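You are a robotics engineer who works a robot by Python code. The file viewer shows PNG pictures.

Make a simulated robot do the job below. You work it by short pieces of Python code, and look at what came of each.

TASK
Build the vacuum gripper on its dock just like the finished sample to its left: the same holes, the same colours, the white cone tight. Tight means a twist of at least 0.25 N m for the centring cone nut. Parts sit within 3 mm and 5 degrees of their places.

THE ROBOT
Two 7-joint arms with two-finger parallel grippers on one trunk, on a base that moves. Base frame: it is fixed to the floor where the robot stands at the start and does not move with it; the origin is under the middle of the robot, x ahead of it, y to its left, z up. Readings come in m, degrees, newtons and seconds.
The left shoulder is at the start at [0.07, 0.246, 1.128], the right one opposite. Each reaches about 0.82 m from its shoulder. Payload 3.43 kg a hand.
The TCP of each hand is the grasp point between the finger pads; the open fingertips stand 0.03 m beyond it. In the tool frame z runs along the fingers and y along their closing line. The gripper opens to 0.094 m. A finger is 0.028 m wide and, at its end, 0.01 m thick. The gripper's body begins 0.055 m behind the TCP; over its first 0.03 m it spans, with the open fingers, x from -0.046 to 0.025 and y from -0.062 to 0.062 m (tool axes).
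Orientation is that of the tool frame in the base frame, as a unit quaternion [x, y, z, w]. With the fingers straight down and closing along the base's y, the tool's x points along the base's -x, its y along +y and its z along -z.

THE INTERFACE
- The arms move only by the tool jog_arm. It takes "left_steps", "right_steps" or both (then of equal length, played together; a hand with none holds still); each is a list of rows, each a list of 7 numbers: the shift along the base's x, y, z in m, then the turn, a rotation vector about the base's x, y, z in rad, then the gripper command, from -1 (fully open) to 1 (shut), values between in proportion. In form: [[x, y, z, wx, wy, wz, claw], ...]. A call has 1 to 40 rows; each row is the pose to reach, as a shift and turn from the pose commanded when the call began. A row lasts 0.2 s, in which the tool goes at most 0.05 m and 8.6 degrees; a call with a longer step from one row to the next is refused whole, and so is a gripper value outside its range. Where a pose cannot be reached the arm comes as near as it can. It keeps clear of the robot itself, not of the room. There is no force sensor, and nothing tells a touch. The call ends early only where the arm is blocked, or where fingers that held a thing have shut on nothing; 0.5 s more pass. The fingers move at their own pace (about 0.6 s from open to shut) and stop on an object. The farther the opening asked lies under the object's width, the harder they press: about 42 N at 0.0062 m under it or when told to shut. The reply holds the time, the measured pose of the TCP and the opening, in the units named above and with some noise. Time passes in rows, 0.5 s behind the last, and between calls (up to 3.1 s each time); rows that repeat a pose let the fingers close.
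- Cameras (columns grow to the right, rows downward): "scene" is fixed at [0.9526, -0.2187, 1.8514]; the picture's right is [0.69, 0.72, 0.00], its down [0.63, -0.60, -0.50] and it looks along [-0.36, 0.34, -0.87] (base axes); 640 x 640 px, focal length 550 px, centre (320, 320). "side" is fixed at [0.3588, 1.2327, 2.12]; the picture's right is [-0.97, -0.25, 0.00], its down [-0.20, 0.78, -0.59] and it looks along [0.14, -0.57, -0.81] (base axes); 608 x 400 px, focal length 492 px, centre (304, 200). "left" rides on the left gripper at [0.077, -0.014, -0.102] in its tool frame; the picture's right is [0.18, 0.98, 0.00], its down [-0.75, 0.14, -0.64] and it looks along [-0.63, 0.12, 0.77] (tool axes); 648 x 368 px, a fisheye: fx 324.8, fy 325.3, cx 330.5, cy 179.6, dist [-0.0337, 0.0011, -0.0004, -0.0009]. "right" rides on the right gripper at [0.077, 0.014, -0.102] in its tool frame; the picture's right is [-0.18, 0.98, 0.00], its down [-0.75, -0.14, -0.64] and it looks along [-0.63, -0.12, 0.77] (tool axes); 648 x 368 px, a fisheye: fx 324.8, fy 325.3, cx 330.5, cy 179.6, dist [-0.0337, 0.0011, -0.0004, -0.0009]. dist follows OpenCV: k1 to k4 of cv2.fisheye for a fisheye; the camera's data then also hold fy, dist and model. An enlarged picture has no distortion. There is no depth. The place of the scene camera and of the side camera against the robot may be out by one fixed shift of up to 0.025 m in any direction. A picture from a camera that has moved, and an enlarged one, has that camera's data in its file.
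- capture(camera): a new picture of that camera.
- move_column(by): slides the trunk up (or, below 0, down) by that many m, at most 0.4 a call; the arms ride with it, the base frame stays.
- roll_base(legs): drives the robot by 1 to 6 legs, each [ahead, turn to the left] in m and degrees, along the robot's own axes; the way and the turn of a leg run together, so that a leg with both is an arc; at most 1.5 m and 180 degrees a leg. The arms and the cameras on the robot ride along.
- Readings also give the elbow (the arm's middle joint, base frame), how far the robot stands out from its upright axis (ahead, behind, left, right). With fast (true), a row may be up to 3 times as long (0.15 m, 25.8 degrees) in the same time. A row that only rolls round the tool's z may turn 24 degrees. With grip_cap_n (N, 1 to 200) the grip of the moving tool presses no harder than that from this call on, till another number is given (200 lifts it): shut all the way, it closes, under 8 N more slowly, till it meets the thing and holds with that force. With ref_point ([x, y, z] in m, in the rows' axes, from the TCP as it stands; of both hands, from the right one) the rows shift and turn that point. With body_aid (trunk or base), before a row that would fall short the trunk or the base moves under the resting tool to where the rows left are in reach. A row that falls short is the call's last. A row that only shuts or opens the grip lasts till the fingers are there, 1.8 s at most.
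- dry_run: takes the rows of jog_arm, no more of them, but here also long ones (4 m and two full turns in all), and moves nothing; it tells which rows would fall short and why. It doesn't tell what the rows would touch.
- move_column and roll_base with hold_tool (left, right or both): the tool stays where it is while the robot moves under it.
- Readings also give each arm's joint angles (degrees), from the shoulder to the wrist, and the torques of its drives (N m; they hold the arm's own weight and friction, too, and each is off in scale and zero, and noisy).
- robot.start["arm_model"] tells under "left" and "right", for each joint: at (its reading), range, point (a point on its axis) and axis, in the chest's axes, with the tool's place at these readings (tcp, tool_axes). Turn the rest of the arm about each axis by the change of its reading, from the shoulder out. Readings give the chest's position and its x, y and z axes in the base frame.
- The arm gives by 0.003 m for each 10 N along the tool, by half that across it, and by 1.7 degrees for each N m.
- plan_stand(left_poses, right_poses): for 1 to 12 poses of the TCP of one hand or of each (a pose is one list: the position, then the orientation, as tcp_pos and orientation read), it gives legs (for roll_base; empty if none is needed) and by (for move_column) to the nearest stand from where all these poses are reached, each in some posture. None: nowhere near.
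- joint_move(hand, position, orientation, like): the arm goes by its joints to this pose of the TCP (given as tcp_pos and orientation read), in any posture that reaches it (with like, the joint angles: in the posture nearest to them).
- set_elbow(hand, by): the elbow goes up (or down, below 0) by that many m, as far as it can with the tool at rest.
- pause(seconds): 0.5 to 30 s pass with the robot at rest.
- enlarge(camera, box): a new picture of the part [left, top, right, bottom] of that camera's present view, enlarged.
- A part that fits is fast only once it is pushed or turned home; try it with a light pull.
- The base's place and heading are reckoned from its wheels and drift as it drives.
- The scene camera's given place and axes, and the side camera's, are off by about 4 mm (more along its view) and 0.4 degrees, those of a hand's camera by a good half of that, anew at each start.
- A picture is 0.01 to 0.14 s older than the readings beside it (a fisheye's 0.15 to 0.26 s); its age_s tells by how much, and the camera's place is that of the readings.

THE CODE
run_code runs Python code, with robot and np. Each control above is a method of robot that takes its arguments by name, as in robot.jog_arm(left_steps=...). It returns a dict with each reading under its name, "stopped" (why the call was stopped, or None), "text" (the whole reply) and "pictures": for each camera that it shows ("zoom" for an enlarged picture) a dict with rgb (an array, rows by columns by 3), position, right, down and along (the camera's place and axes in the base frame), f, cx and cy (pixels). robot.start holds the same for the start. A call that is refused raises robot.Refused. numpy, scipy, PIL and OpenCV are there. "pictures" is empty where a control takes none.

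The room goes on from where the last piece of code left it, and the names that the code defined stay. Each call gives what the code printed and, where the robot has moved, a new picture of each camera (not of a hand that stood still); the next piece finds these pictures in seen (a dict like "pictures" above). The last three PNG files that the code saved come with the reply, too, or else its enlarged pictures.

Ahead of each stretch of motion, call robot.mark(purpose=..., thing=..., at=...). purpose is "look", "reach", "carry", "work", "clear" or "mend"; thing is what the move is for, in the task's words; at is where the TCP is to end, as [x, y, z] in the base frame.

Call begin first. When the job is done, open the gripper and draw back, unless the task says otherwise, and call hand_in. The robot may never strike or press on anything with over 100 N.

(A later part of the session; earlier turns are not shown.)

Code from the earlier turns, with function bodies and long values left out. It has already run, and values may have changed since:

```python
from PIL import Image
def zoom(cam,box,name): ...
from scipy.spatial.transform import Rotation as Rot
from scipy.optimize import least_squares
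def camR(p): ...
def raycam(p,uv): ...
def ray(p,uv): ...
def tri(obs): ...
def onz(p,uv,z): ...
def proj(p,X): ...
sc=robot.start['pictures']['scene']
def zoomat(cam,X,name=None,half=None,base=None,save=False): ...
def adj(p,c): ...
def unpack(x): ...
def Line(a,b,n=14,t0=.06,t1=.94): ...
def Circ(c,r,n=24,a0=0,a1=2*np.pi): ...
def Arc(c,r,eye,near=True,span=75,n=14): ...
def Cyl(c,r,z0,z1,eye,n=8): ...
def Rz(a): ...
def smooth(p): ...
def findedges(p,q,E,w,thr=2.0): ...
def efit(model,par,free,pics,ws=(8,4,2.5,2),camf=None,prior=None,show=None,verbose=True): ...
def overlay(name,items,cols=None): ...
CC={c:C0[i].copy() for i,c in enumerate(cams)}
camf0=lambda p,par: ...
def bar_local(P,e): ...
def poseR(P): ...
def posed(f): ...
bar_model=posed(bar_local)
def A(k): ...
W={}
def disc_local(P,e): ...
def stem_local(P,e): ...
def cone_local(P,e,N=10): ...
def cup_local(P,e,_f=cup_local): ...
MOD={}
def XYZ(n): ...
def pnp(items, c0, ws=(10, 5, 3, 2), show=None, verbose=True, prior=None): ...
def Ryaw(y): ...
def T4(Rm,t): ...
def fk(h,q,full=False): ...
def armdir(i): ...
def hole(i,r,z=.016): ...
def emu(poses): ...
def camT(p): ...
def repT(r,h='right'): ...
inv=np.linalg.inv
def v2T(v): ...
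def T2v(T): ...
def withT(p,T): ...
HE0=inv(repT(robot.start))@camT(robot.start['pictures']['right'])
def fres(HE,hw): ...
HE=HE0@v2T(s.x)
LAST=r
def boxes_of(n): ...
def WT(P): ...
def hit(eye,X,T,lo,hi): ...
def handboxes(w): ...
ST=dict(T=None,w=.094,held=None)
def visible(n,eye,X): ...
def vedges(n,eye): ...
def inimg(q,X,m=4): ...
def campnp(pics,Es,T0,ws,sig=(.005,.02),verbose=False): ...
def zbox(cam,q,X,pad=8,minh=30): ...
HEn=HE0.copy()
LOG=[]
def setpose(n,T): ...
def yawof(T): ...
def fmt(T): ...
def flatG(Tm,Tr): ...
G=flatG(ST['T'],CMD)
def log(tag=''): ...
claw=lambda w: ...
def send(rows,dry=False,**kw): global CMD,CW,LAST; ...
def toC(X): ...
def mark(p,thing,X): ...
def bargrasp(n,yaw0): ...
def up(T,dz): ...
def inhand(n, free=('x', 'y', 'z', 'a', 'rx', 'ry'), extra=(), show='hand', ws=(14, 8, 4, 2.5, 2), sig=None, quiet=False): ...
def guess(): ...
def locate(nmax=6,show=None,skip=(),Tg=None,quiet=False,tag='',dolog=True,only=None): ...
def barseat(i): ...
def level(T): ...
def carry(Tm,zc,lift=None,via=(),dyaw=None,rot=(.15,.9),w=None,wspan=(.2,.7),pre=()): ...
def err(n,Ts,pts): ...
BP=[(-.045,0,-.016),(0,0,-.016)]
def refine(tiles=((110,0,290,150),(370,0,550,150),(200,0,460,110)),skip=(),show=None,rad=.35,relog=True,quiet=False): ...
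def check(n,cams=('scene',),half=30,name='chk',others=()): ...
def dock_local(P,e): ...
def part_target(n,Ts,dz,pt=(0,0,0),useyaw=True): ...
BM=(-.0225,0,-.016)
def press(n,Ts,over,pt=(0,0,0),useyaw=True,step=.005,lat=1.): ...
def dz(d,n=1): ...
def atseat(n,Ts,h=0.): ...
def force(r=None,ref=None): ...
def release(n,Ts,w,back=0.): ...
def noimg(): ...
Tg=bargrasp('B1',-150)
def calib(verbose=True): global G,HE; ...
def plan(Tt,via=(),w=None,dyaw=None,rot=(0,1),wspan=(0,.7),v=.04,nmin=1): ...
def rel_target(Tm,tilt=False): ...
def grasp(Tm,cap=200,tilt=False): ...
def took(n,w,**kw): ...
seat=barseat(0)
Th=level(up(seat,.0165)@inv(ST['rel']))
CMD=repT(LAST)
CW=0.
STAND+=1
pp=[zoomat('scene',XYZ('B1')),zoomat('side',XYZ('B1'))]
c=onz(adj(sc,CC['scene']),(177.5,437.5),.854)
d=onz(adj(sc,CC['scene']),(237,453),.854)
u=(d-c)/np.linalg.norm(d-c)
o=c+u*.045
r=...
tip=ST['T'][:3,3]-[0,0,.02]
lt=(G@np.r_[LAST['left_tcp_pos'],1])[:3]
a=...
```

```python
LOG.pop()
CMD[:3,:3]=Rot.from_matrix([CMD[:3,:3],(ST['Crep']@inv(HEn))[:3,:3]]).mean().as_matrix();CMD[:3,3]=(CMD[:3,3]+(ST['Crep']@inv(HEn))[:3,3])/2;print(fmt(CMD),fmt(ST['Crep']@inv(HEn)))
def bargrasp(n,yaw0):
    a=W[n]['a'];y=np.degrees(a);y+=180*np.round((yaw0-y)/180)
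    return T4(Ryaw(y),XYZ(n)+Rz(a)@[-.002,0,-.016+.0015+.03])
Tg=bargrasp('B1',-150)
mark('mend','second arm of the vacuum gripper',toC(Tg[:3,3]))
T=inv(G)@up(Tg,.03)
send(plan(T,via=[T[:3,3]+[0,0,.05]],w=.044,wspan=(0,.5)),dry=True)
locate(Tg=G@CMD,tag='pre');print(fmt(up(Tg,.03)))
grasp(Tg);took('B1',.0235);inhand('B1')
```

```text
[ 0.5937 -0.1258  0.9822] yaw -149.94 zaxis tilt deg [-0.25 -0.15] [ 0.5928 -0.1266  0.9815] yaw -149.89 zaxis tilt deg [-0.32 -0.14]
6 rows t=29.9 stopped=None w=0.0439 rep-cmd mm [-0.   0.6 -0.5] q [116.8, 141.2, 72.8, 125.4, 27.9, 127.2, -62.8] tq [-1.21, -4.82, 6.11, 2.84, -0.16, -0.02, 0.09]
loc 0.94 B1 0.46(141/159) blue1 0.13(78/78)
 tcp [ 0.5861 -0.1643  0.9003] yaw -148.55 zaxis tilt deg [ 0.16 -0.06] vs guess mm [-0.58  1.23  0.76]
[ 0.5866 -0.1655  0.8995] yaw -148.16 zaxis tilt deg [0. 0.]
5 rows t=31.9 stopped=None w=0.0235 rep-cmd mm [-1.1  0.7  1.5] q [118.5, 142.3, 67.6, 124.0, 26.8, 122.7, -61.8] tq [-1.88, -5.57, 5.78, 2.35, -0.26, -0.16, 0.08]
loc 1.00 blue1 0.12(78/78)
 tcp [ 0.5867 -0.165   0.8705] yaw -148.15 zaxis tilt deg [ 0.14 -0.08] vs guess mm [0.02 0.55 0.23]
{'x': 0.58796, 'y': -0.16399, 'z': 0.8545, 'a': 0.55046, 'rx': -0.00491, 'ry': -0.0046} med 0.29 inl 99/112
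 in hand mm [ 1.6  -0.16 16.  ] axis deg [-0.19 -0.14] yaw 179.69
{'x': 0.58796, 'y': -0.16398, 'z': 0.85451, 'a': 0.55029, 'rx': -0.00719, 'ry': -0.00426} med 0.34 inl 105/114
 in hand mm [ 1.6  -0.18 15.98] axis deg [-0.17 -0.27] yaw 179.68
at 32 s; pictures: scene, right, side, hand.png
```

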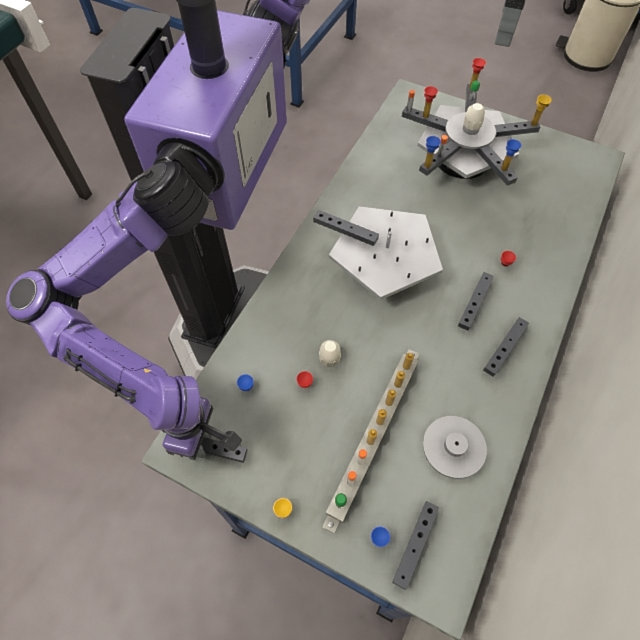

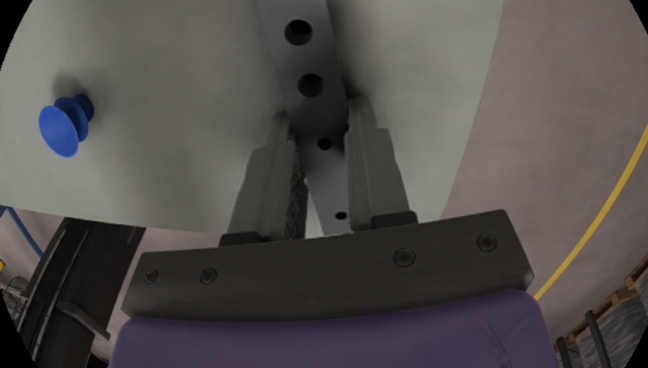

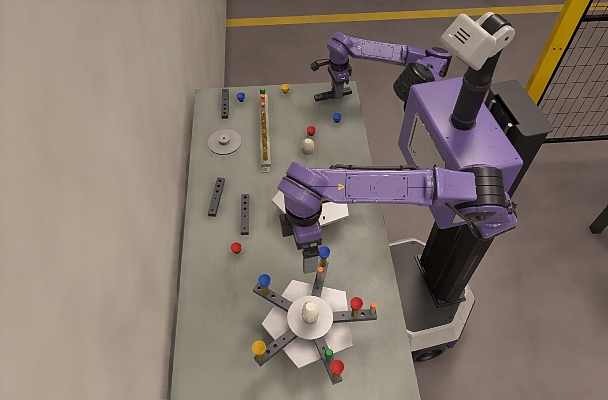

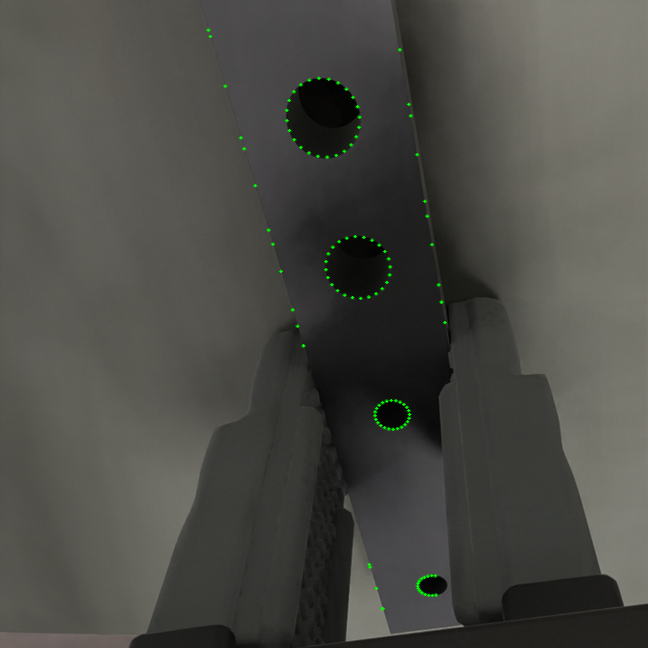

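```python
calib(False)
seat=barseat(0);Th=level(up(seat,.0165)@inv(ST['rel']))
mark('carry','second arm of the vacuum gripper',toC(up(Th,-.0165)[:3,3]))
def liftcheck(n,zs=(.004,.012,.02),tol=.0012):
    r0=ST['rel'].copy();send([[0,0,z,0,0,0,claw(CW)] for z in zs])
    ST['raw']=robot.capture(camera='right')['pictures']['right'];ST['T']=guess();ST['Tc']=ST['T']@HE;setpose(n,ST['T']@r0);ST['rel']=inhand(n)
    assert np.linalg.norm((ST['rel']-r0)[:3,3])<tol,'moved in hand'
liftcheck('B1')
carry(Th,1.02,lift=.99,via=[(.69,.15,1.02)])
locate(tag='hover');refine();ST['rel']=inhand('B1');err('B1',seat,BP);calib()
```

```text
3 rows t=33.1 stopped=None w=0.0235 rep-cmd mm [ 0.1  0.9 -1.4] q [117.0, 141.2, 71.1, 124.7, 28.1, 125.2, -62.5] tq [-1.83, -5.77, 6.88, 2.95, 0.01, 0.15, 0.03]
{'x': 0.58805, 'y': -0.16395, 'z': 0.87473, 'a': 0.55025, 'rx': -0.02404, 'ry': -0.00577} med 0.28 inl 98/111
 in hand mm [ 1.69 -0.16 15.76] axis deg [-0.28 -1.27] yaw 179.68
22 rows t=35.4 stopped=stopped in row 8 (right hand): the held thing left the tool; the commanded pose is now the measured one w=0.0000 rep-cmd mm [  39.3 -449.    48.2] q [123.5, 109.1, 74.1, 128.4, 37.1, 140.6, -42.2] tq [5.01, -6.37, 6.04, 0.45, 0.01, -0.01, 0.11]
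time_s: 35.4
left_tcp_pos: [0.4927, 0.7241, 1.2377]
left_orientation: [-0.243, 0.97, 0.0, 0.001]
left_width: 0.0939
left_joint angles: [154.9, 17.0, 21.0, 65.2, 15.6, -117.0, 50.1]
left_joint torques: [16.84, -1.71, 2.69, -6.12, 0.41, -0.19, 0.18]
left_elbow: [0.1799, 0.6158, 1.3716]
right_tcp_pos: [0.6364, -0.0098, 1.0036]
right_orientation: [0.949, 0.316, -0.002, 0.003]
right_width: 0.0
right_joint angles: [123.5, 109.1, 74.1, 128.4, 37.1, 140.6, -42.2]
right_joint torques: [5.01, -6.37, 6.04, 0.45, 0.01, -0.01, 0.11]
right_elbow: [0.4057, -0.2276, 1.0839]
right joints allow a turn about the tool's z of: [230.0, -140.0]
trunk travel left (down, up): [-0.708, 0.132]
robot x, y, heading: [0.141, 0.2334, 28.0]
stands out: [0.601, 0.272, 0.389, 0.594]
chest position: [0.1425, 0.2306, 1.1289]
chest axes: [[0.8822, 0.4708, -0.0003], [-0.4708, 0.8822, 0.0001], [0.0003, 0.0001, 1.0]]
stopped in row 8 (right hand): the held thing left the tool; the commanded pose is now the measured one
Traceback (most recent call last):
  File "code34", line 10, in <module>
    carry(Th,1.02,lift=.99,via=[(.69,.15,1.02)])
    ~~~~~^^^^^^^^^^^^^^^^^^^^^^^^^^^^^^^^^^^^^^^
  File "code24", line 8, in carry
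    return send(rows,dry=True)
  File "code21", line 37, in send
    if r['stopped']: print(r['text']);raise RuntimeError('stopped')
                                      ^^^^^^^^^^^^^^^^^^^^^^^^^^^^^
RuntimeError: stopped
at 35 s; pictures: scene, right, side, hand.png
```

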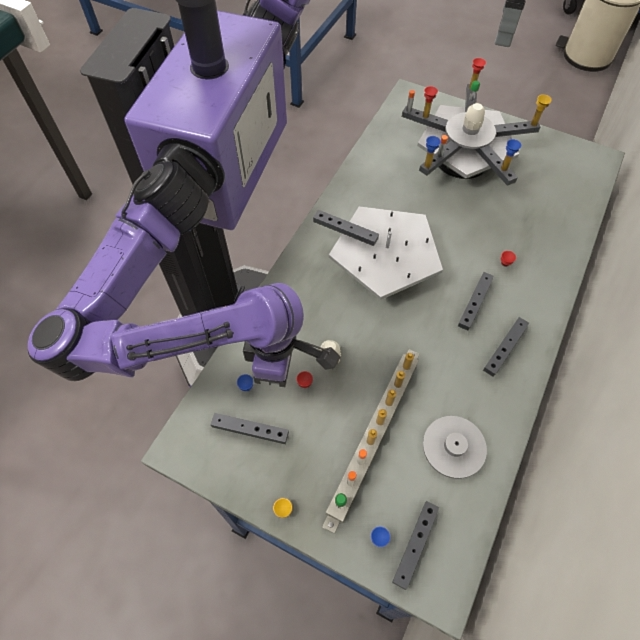

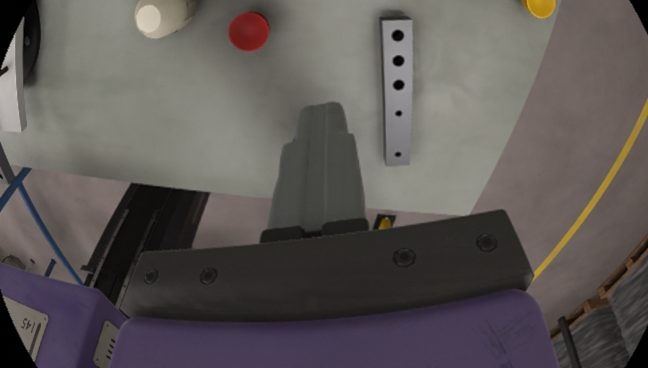

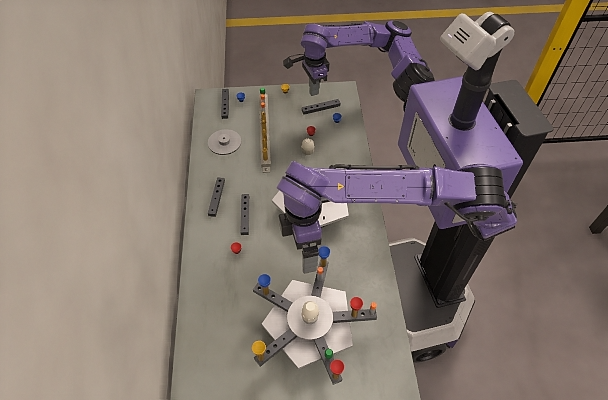

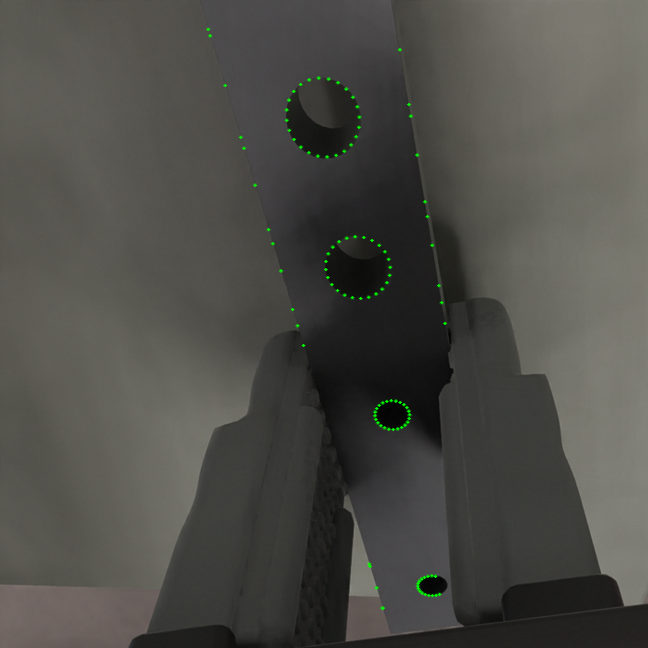

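```python
ST['held']=None;W['B1'].update(z=.854,rx=0.,ry=0.)
def resync():
    global CMD,STAND
    C=camT(robot.capture(camera='right')['pictures']['right'])@inv(HEn);CMD=repT(LAST)
    CMD[:3,:3]=Rot.from_matrix([CMD[:3,:3],C[:3,:3]]).mean().as_matrix();CMD[:3,3]=(CMD[:3,3]+C[:3,3])/2;STAND+=1;print(fmt(CMD))
CMD=up(LOG[-1]['cmd'],.02);T=inv(G)@Th
print(np.array(plan(T,via=[np.r_[CMD[:2,3],.99],toC((.69,.15,1.02)),np.r_[T[:2,3],1.02]],rot=(.15,.9),wspan=(.2,.7)))[:9])
resync()
S0=adj(sc,CC['scene']);c=onz(S0,(219.5,419.5),.854);d=onz(S0,(279.5,434),.854);u=(d-c)/np.linalg.norm(d-c);o=c+u*.045
pp=[zoomat('scene',o+u*.01),zoomat('side',o)]
r=efit(bar_model,dict(W['B1'],x=o[0],y=o[1],a=np.arctan2(u[1],u[0])),['x','y','a'],pp,camf=camf0,ws=(10,5,3,2));W['B1'].update({k:r[k] for k in'xya'})
efit(bar_model,W['B1'],['w','H','rs','rb','z'],pp,camf=camf0,ws=(3,2))
for n in('blue1','red1','yellow'):
    r=efit(MOD[n],W[n],['x','y'],[zoomat('scene',XYZ(n)),zoomat('side',XYZ(n))],camf=camf0,ws=(5,3,2));print(n,XYZ(n))
overlay('m1',[(pp[0],None),(robot.enlarge(camera='right',box=[330,10,470,170])['pictures']['zoom'],None)])
```

```text
[[0.     0.     0.0153 0.     0.     0.     1.    ]
 [0.0003 0.0009 0.0439 0.     0.     0.     1.    ]
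 [0.0052 0.016  0.0776 0.     0.     0.     1.    ]
 [0.0156 0.0477 0.0955 0.     0.     0.0065 1.    ]
 [0.0271 0.0828 0.1051 0.     0.     0.034  1.    ]
 [0.0389 0.1187 0.1113 0.     0.     0.0614 1.    ]
 [0.0507 0.1548 0.1155 0.     0.     0.0889 1.    ]
 [0.0616 0.1913 0.1187 0.     0.     0.1163 1.    ]
 [0.0701 0.2284 0.1216 0.     0.     0.1438 1.    ]]
[ 0.6371 -0.0099  1.0034] yaw -143.13 zaxis tilt deg [-0.01 -0.32]
{'x': 0.61666, 'y': -0.08717, 'a': 0.56596} med 0.08 inl 414/415
{'w': 0.01205, 'H': 0.01591, 'rs': 0.00314, 'rb': 0.00505, 'z': 0.85397} med 0.07 inl 415/416
{'x': 0.55712, 'y': -0.02873} med 0.08 inl 144/145
blue1 [ 0.5571 -0.0287  0.838 ]
{'x': 0.63213, 'y': 0.05738} med 0.12 inl 145/146
red1 [0.6321 0.0574 0.838 ]
{'x': 0.77892, 'y': -0.13372} med 0.12 inl 126/126
yellow [ 0.7789 -0.1337  0.838 ]
at 35 s; pictures: m1.png
```

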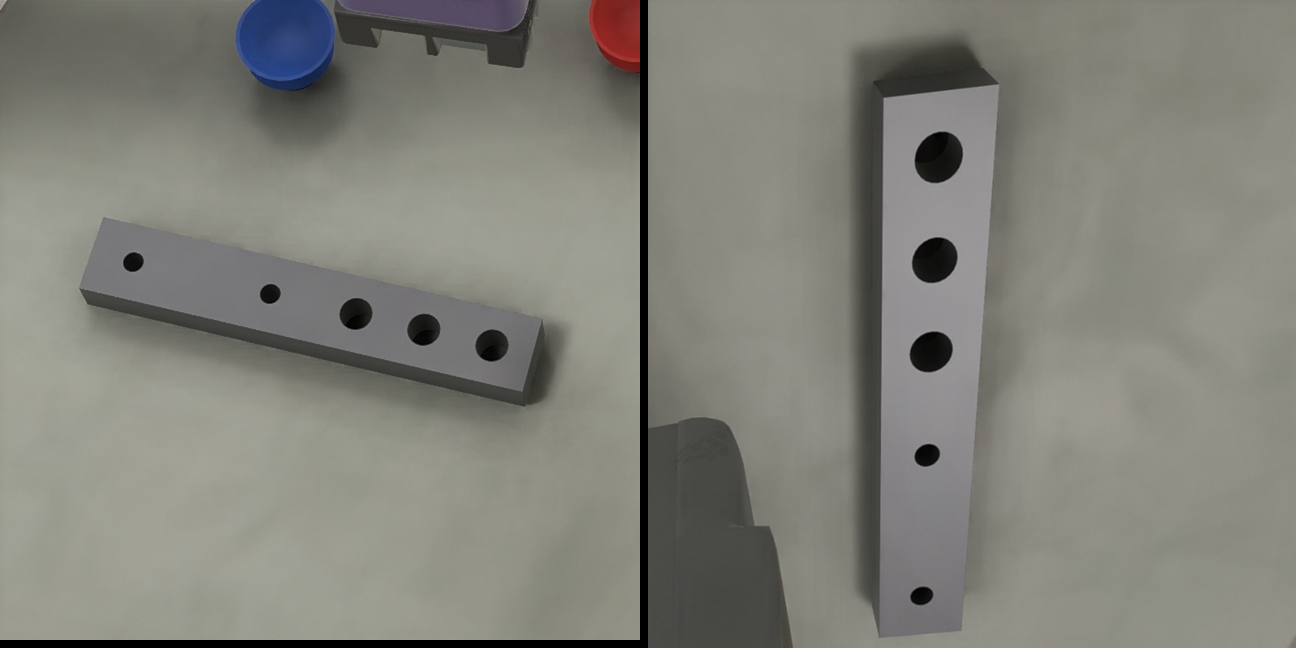

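```python
def Rpitch(d): return Rot.from_rotvec([0,np.radians(d),0]).as_matrix()
def bargrasp(n,yaw0,s=-.008,pitch=3):
    a=W[n]['a'];y=np.degrees(a);y+=180*np.round((yaw0-y)/180);Rm=Ryaw(y)@Rpitch(pitch)
    return T4(Rm,XYZ(n)+Rz(a)@[s,0,-.016+.0016]-Rm[:,2]*.03)
Tg=bargrasp('B1',-150)
mark('mend','second arm of the vacuum gripper',toC(Tg[:3,3]))
T=inv(G)@up(Tg,.03)
send(plan(T,via=[T[:3,3]+[0,0,.06]],w=.044,wspan=(0,.5)),dry=True)
locate(Tg=G@CMD,tag='pre');print(fmt(up(Tg,.03)))
grasp(Tg);took('B1',.0235);calib(False)
mark('carry','second arm of the vacuum gripper',toC(hole(3,.077,.032)))
def yawed(T,y,X): return T4(Rz(np.radians(y-yawof(T)))@T[:3,:3],X)
def heldcheck(n,show='hand'):
    r0=ST['rel'].copy();ST['raw']=robot.capture(camera='right')['pictures']['right'];ST['T']=guess();ST['Tc']=ST['T']@HE;setpose(n,ST['T']@r0);ST['rel']=inhand(n,show=show)
T=inv(G)@yawed(Tg,-255,[.712,-.01,.907])
send(plan(T,via=[CMD[:3,3]+[0,0,.036]],v=.012,rot=(.15,1),dyaw=-110),dry=True);heldcheck('B1')
```

```text
7 rows t=37.2 stopped=None w=0.0430 rep-cmd mm [-1.1  1.2  3.2] q [120.7, 134.3, 66.2, 130.5, 30.4, 124.2, -49.1] tq [0.73, -5.06, 5.89, 2.87, -0.15, -0.03, 0.11]
loc 0.94 B1 0.41(114/146) blue1 0.19(54/56) red1 0.29(31/31)
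 tcp [ 0.6094 -0.0919  0.9024] yaw -147.12 zaxis tilt deg [2.22 1.58] vs guess mm [0.8  0.39 2.83]
[ 0.6086 -0.0923  0.8996] yaw -147.57 zaxis tilt deg [2.53 1.61]
5 rows t=38.8 stopped=None w=0.0237 rep-cmd mm [-0.6  0.2  2.1] q [121.6, 136.3, 60.8, 129.7, 28.7, 119.2, -46.9] tq [-0.06, -5.46, 4.95, 2.59, -0.06, 0.01, 0.13]
loc 0.98 blue1 0.26(78/78)
 tcp [ 0.6076 -0.0924  0.8709] yaw -147.54 zaxis tilt deg [2.29 1.49] vs guess mm [-0.98 -0.11 -1.48]
{'x': 0.61672, 'y': -0.08628, 'z': 0.85436, 'a': 0.56296, 'rx': -0.00265, 'ry': -0.00413} med 0.38 inl 97/113
 in hand mm [10.18 -0.28 17.05] axis deg [ 2.5  -0.18] yaw 179.8
18 rows t=42.9 stopped=None w=0.0237 rep-cmd mm [-0.9  0.8  1. ] q [157.2, 110.0, 28.7, 113.7, 26.0, 128.6, 70.3] tq [6.97, -11.37, 7.5, 2.52, -0.1, -0.02, 0.12]
{'x': 0.71452, 'y': -0.02052, 'z': 0.89131, 'a': -1.31198, 'rx': 0.00028, 'ry': -0.00192} med 0.32 inl 89/113
 in hand mm [10.07 -0.19 17.26] axis deg [2.68 0.  ] yaw 179.82
at 43 s; pictures: scene, right, side, hand.png
```

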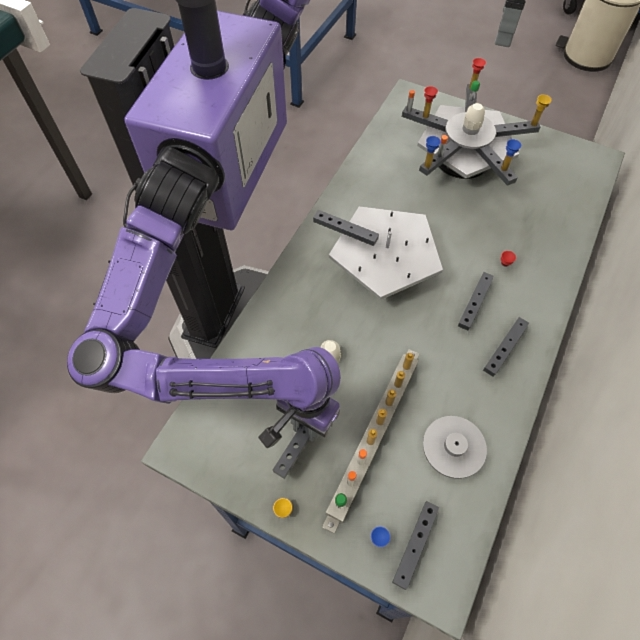

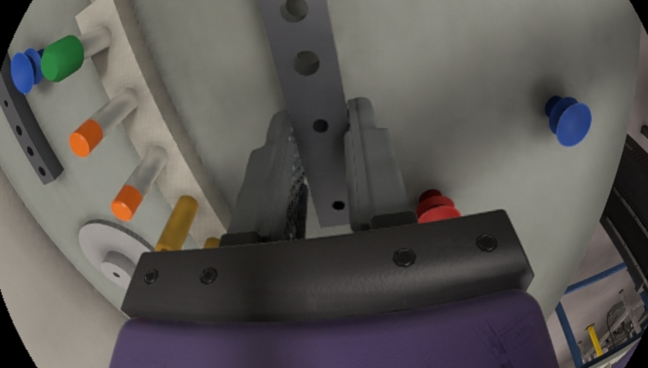

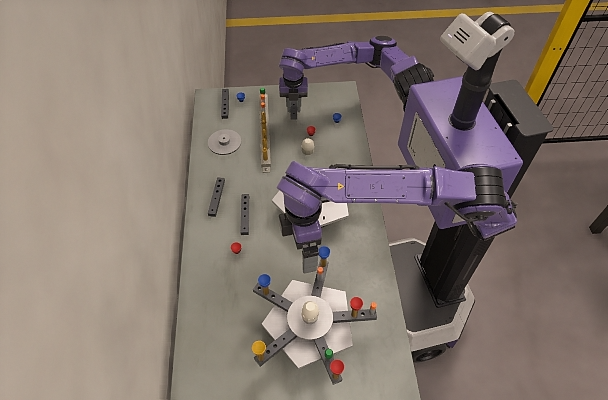

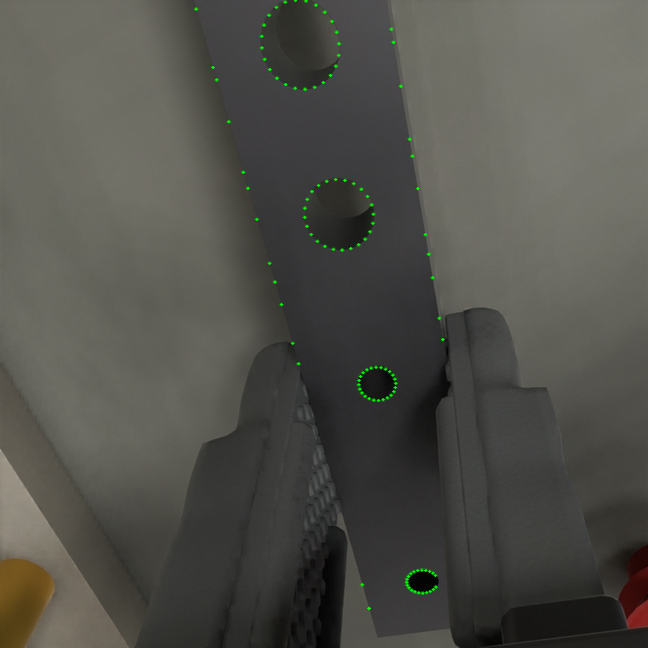

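```python
def toolfor(Ts):
    # tool pose that puts the held part at Ts, with the closing line kept level
    T=Ts@inv(ST['rel']);y=np.degrees(np.arctan2(-T[0,1],T[1,1]));z=Ryaw(y).T@T[:3,2];Rm=Ryaw(y)@Rpitch(np.degrees(np.arctan2(z[0],z[2])))
    return T4(Rm,Ts[:3,3]-Rm@ST['rel'][:3,3])
seat=barseat(3);Th=toolfor(up(seat,.0165));T=inv(G)@Th;print(fmt(Th))
send(plan(T,via=[toC(v) for v in[(.695,.10,.935),(.665,.19,.978),(.59,.255,.985)]]+[np.r_[T[:2,3],.985]],v=.02,rot=(.3,.9)),dry=True)
locate(tag='hover');refine(show='loc');ST['rel']=inhand('B1');err('B1',seat,BP);calib()
```

```text
[0.5508 0.3016 0.9573] yaw 90.63 zaxis tilt deg [ 0.03 -2.68]
23 rows t=48.2 stopped=None w=0.0237 rep-cmd mm [-1.4  1.3  2.1] q [126.4, 40.5, 56.6, 123.7, 84.6, 85.8, 164.2] tq [13.07, -0.15, 6.04, -1.77, -0.13, 0.1, 0.12]
loc 0.91 B2 0.29(155/156) dock 1.34(15/47) B4 0.13(110/111) B5 0.12(151/159) st5 0.42(28/30)
 tcp [0.5508 0.3024 0.9584] yaw 90.67 zaxis tilt deg [ 0.12 -2.76] vs guess mm [0.43 0.89 0.02]
 refine med 0.28 n 140 [0.5513 0.3035 0.958 ] yaw 91.03 zaxis tilt deg [-0.15 -3.24] moved mm [ 0.49  1.04 -0.32]
{'x': 0.55158, 'y': 0.29221, 'z': 0.94178, 'a': -1.55553, 'rx': -0.0265, 'ry': -0.01283} med 0.29 inl 89/105
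 in hand mm [10.33 -0.17 16.87] axis deg [ 2.51 -1.31] yaw 179.87
 part minus seat mm [[-0.33, 1.26, 17.2], [0.01, 1.26, 17.78]] tilt deg [1.51 0.76]
calib [ 0.0013 -0.0017  0.0008 -0.0001  0.0007  0.0013  0.014   0.0015  0.0002  0.003   0.0061  0.0023  0.0044 -0.0008  0.0001  0.005   0.008 ]
   near [0.27 0.19 1.04] [0.07 0.2  0.04]
   pre [ 0.42 -0.    2.3 ] [-0.02  0.   -0.02]
   grasp [ 0.6  -0.29  0.03] [-0.01 -0.19  0.02]
   pre [-0.01 -0.28  0.19] [-0.04 -0.13 -0.  ]
   grasp [0.01 0.28 0.43] [-0.05 -0.11  0.  ]
   pre [ 0.36 -0.25  2.54] [-0.03  0.28 -0.04]
   grasp [-0.62 -0.36  1.06] [-0.1   0.22 -0.02]
   hover [0.13 1.28 0.77] [-0.53  0.18  0.36]
at 48 s; pictures: scene, right, side, loc.png, hand.png
```

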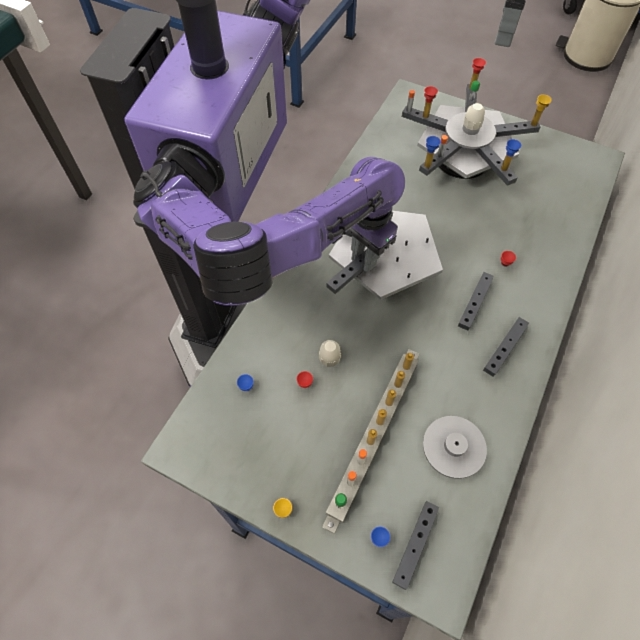

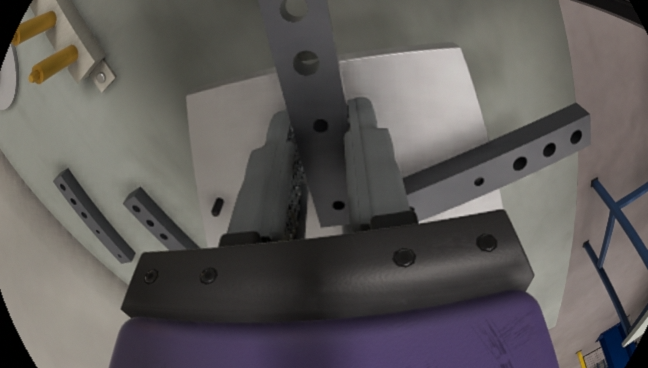

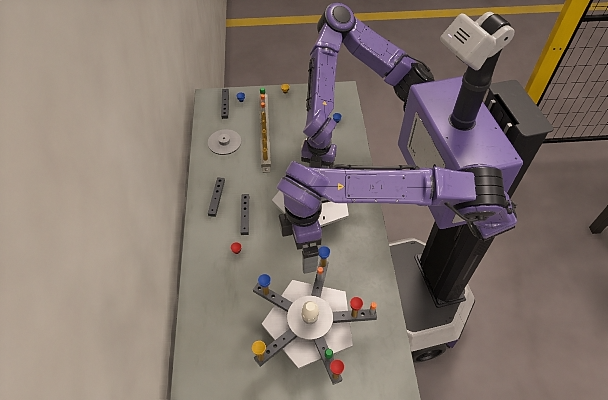

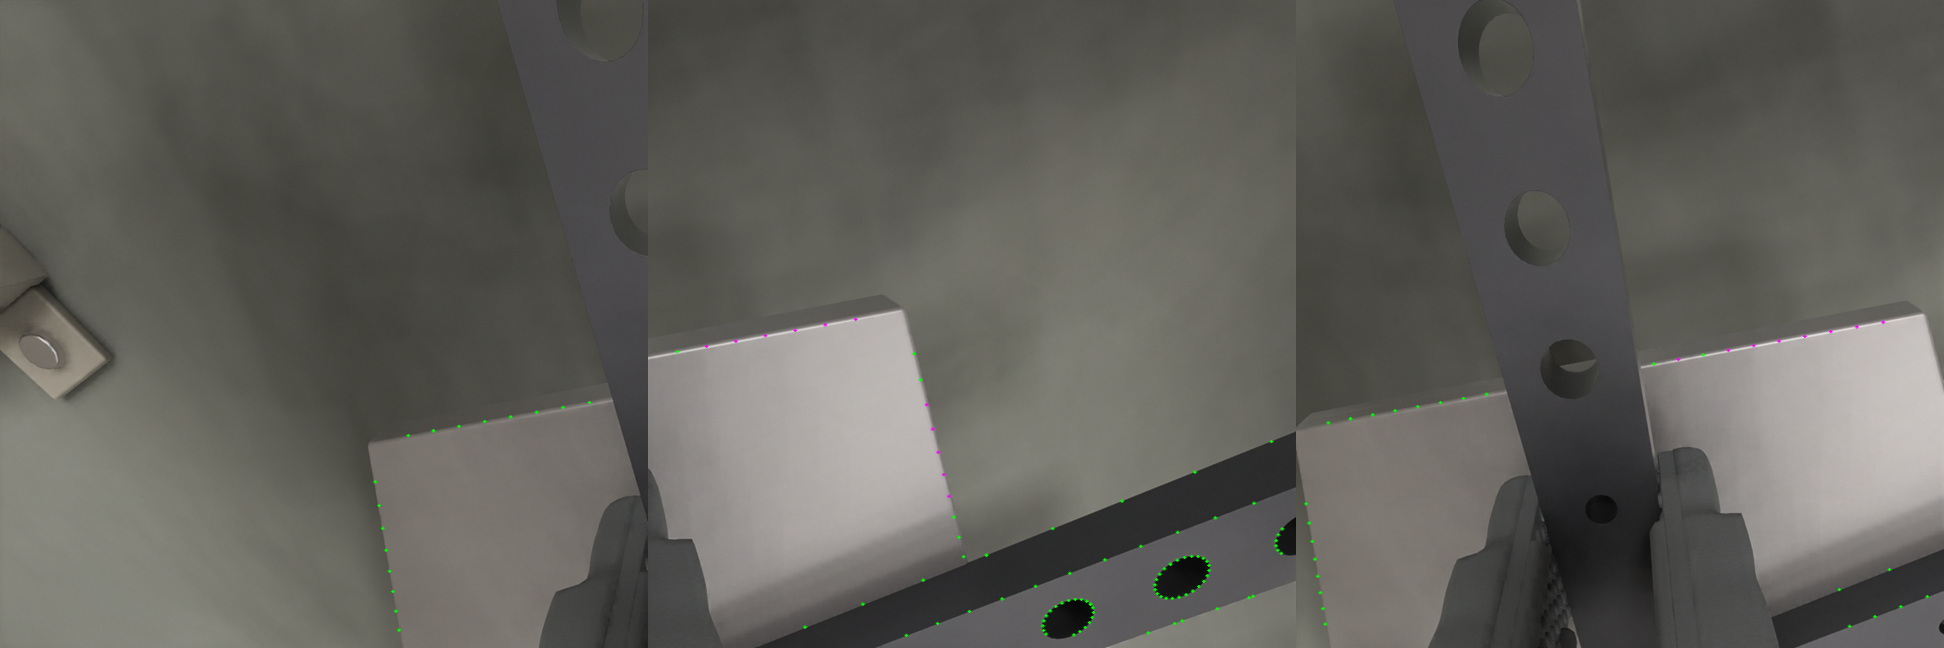

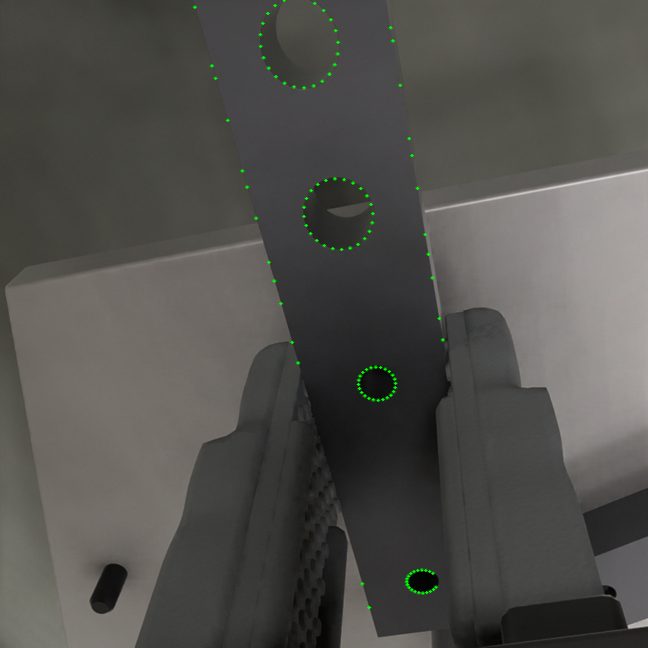

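```python
_dl=dock_local
def dock_local2(P,e):
    E=_dl(P,e);return E[np.hypot(E[:,0,0],E[:,0,1])<.095]
MOD['dock']=posed(dock_local2)
W['B2'].update(x=.47007,y=.34889,a=-2.81776)
def unroll():
    rel=ST['rel'];z=rel[:3,2].copy();z[1]=0;z/=np.linalg.norm(z);x=rel[:3,0]-z*(z@rel[:3,0]);x/=np.linalg.norm(x);rel[:3,:3]=np.stack([x,np.cross(z,x),z],1);setpose(ST['held'],ST['T']@rel)
LOG.pop();calib(False);locate(tag='hover',nmax=7);unroll()
ST['rel']=inhand('B1',sig=dict(rx=.0003),show=None);err('B1',seat,BP)
inhand('B1',sig=dict(rx=.0003),extra=['scene'],ws=(4,2.5,2));err('B1',seat,BP)
```

```text
loc 0.95 B2 0.21(153/156) B4 0.13(110/111) B5 0.10(152/159) st5 0.32(27/30)
 tcp [0.5509 0.3025 0.9582] yaw 90.67 zaxis tilt deg [ 0.13 -2.76] vs guess mm [ 0.56  0.95 -0.09]
{'x': 0.55122, 'y': 0.29139, 'z': 0.94179, 'a': -1.56066, 'rx': 0.00163, 'ry': -0.0032} med 0.40 inl 90/107
 in hand mm [10.3  -0.16 16.97] axis deg [2.58 0.  ] yaw 179.91
 part minus seat mm [[0.0, 0.6, 17.64], [0.11, 0.6, 17.78]] tilt deg [-0.1   0.18]
{'x': 0.55119, 'y': 0.29083, 'z': 0.94189, 'a': -1.56147, 'rx': 0.00163, 'ry': 0.00585} med 0.21 inl 200/220
 in hand mm [10.86 -0.12 16.9 ] axis deg [3.1 0. ] yaw 179.86
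 part minus seat mm [[-0.0, 0.19, 18.14], [0.07, 0.19, 17.88]] tilt deg [-0.09 -0.34]
at 48 s; pictures: hand.png
```

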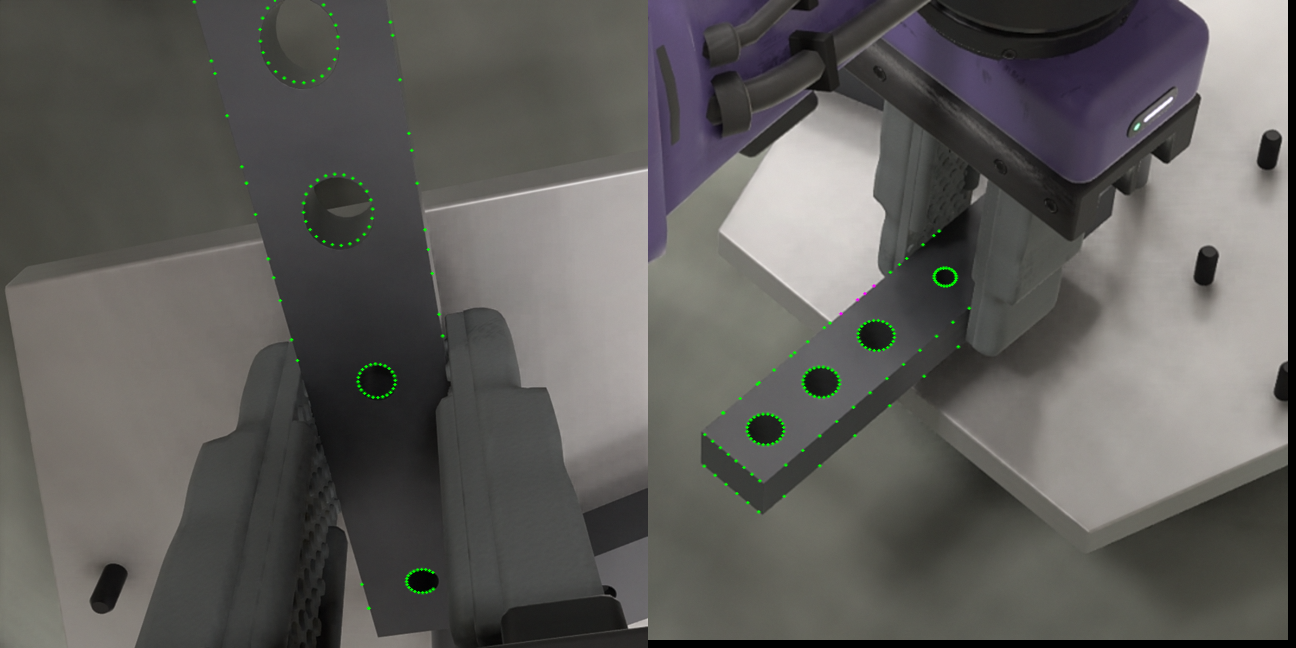

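```python
setpose('B1',ST['T']@ST['rel']);W['B1']['y']-=.0002
ref=LAST['right_joint torques']
mark('work','second arm of the vacuum gripper',CMD[:3,3]-[0,0,.0165])
press('B1',seat,.005,BM)
def measure(n,Ts,tag,pts,show=None):
    locate(tag=tag,Tg=atseat(n,Ts,.0003));unroll();ST['rel']=inhand(n,sig=dict(rx=.0003),show=show,quiet=True);err(n,Ts,pts);print(' force',force(ref=ref).round(1))
measure('B1',seat,'pressed',BP,'hand')
```

```text
6 rows t=49.7 stopped=None w=0.0237 rep-cmd mm [-0.9  1.5  5.1] q [124.3, 40.3, 55.6, 123.7, 83.0, 83.5, 166.2] tq [8.74, -1.37, 3.54, -0.38, 0.05, -0.13, 0.07]
loc 0.95 B2 0.23(127/130) B5 0.10(149/156) B4 0.14(80/81) st5 0.33(21/21)
 tcp [0.551  0.3012 0.9412] yaw 90.21 zaxis tilt deg [ 0.06 -2.61] vs guess mm [ 0.1  -0.62  0.43]
 in hand mm [10.27 -0.18 17.04] axis deg [ 2.56 -0.  ] yaw 179.9
 part minus seat mm [[0.31, -0.56, 0.59], [0.05, -0.57, 0.63]] tilt deg [-0.05  0.05]
 force [ -1.7   2.5 -12.5]
at 50 s; pictures: scene, right, side, hand.png
```

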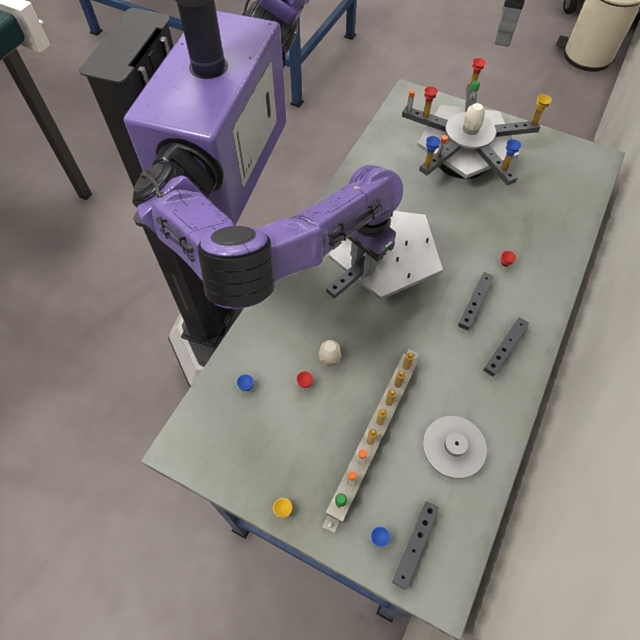

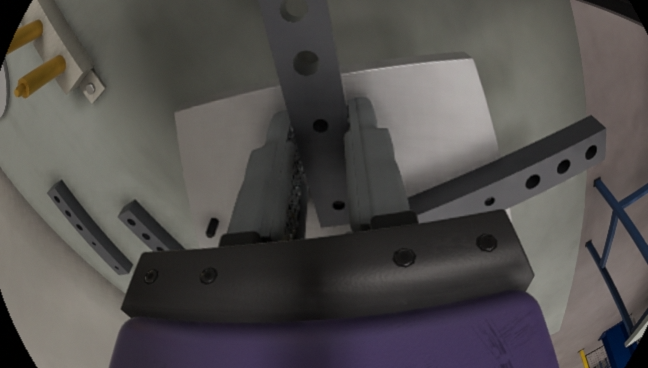

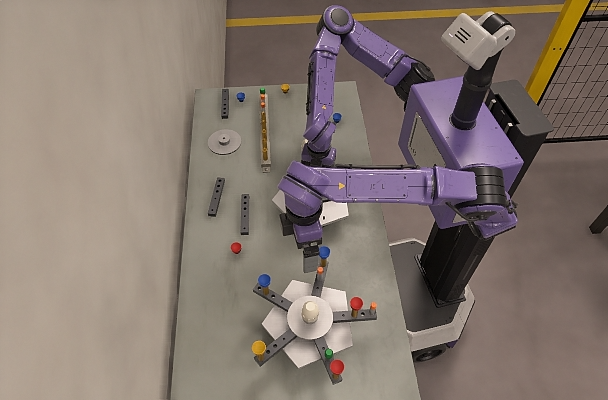

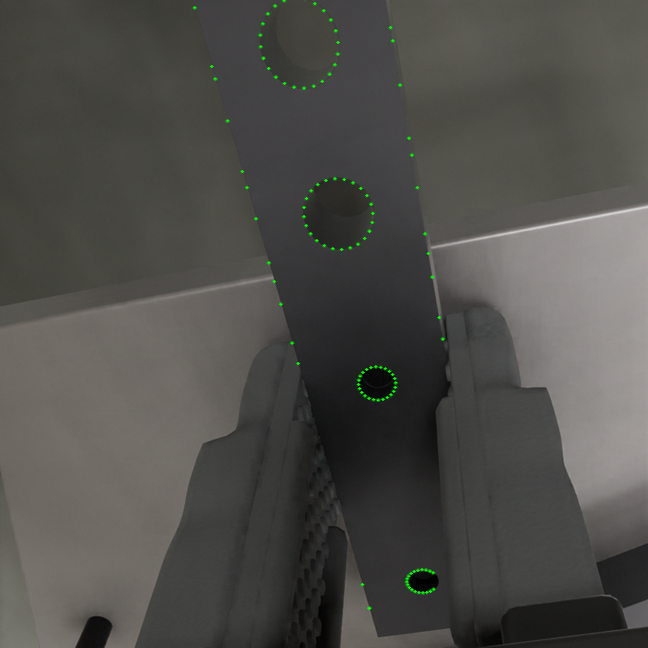

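```python
q=withT(ST['raw'],ST['Tc']);it=[]
for X in(hole(3,.085,.014),hole(2,.085,.014),hole(4,.085,.008)):
    p=zbox('right',q,X[None],minh=25);p['rgb']=(255*(p['rgb']/255.)**.5).astype(np.uint8)
    it.append((p,proj(withT(p,ST['Tc']),np.concatenate([Circ(hole(i,.085,.013),.002,20) for i in(2,3,4)]+[MOD[n](W[n],q['position']) for n in('B1','B2')])[:,0])))
p=zoomat('scene',XYZ('B1'),half=20);p['rgb']=(255*(p['rgb']/255.)**.6).astype(np.uint8);it.append((p,None))
overlay('m1',it)
```

```text
at 50 s; pictures: m1.png
```

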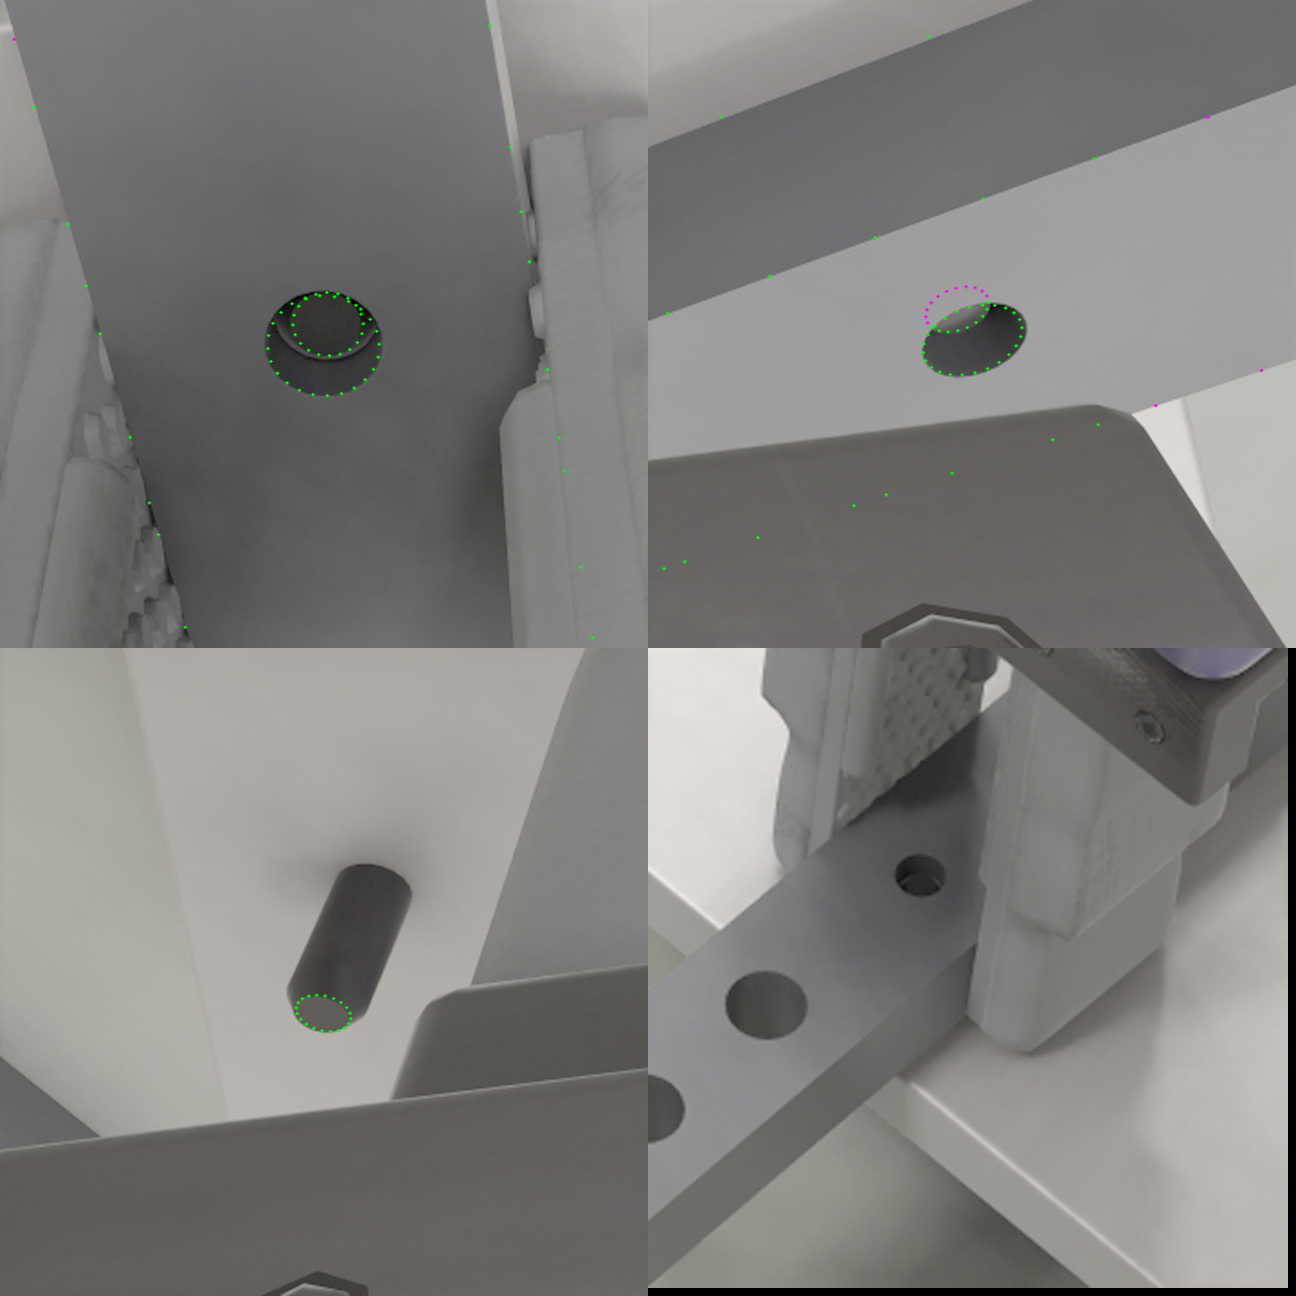

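```python
pp=[withT(robot.enlarge(camera='right',box=b)['pictures']['zoom'],ST['Tc']) for b in([240,0,370,110],[260,100,390,230])]
for p in pp:
    p['rgb']=(255*(p['rgb']/255.)**.6).astype(np.uint8);p['_v']=visible('B1',p['position'],bar_model(W['B1'],p['position'])[:,0])
r=efit(lambda P,e,p:bar_model(P,e)[p['_v']],W['B1'],['x','y','z','a','ry','rs','rb'],pp,ws=(5,3,2),show='m1')
print(np.array([r[k] for k in'xyz'])-seat[:3,3])
r=efit(lambda P,e,p:bar_model(P,e)[p['_v']],dict(W['B1'],z=.924,ry=0.,y=W['B1']['y']+.0004),['x','y','a','rs','rb','w'],pp,ws=(5,3,2))
print(np.array([r[k] for k in'xyz'])-seat[:3,3])
```

```text
{'x': 0.5512, 'y': 0.29019, 'z': 0.92438, 'a': -1.56922, 'ry': 0.0022, 'rs': 0.00324, 'rb': 0.00518} med 0.18 inl 112/116
[ 0.0001 -0.0005  0.0004]
{'x': 0.55126, 'y': 0.29035, 'a': -1.56963, 'rs': 0.00325, 'rb': 0.00518, 'w': 0.01203} med 0.35 inl 89/115
[ 0.0001 -0.0004 -0.    ]
at 50 s; pictures: m1.png
```

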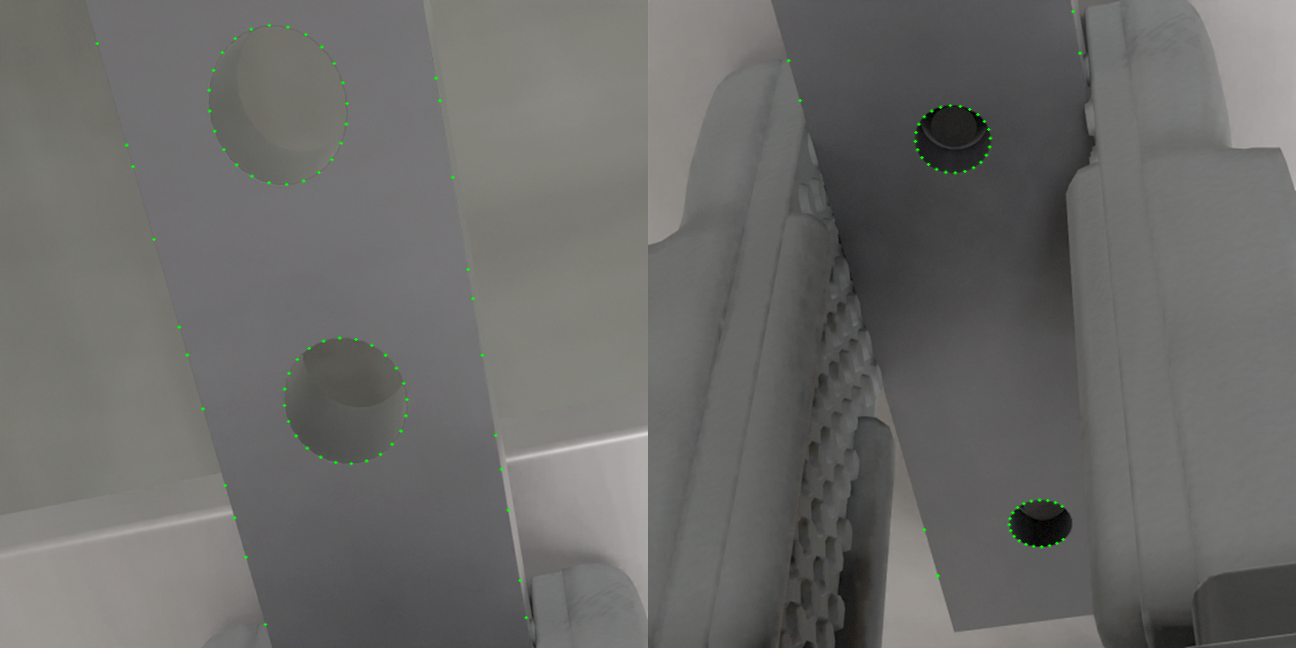

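```python
for n in('B1','B2','B3','B4','B5'):W[n].update(rs=.00323,rb=.00517)
def zrows(zs): return send([[0,0,z,0,0,0,claw(CW)] for z in zs])
zrows([-.0015,-.002,.003,.007])
measure('B1',seat,'pull',BP);noimg()
```

```text
4 rows t=50.9 stopped=None w=0.0237 rep-cmd mm [-0.8  1.8 -1.8] q [124.5, 40.2, 55.7, 123.8, 83.1, 83.8, 166.1] tq [13.66, -1.06, 6.3, -1.9, -0.11, 0.21, 0.02]
loc 0.89 B2 0.26(131/131) B5 0.24(149/156) B4 0.18(80/81) st5 0.27(21/21)
 tcp [0.551  0.3012 0.9412] yaw 90.22 zaxis tilt deg [ 0.01 -2.53] vs guess mm [ 0.1  -0.61  0.32]
 in hand mm [10.26 -0.16 17.24] axis deg [2.8 0. ] yaw 179.92
 part minus seat mm [[0.31, -0.5, 0.61], [0.06, -0.5, 0.4]] tilt deg [-0.   -0.27]
 force [-0.5  0.9  0.8]
at 51 s; pictures: scene, side, none.png
```

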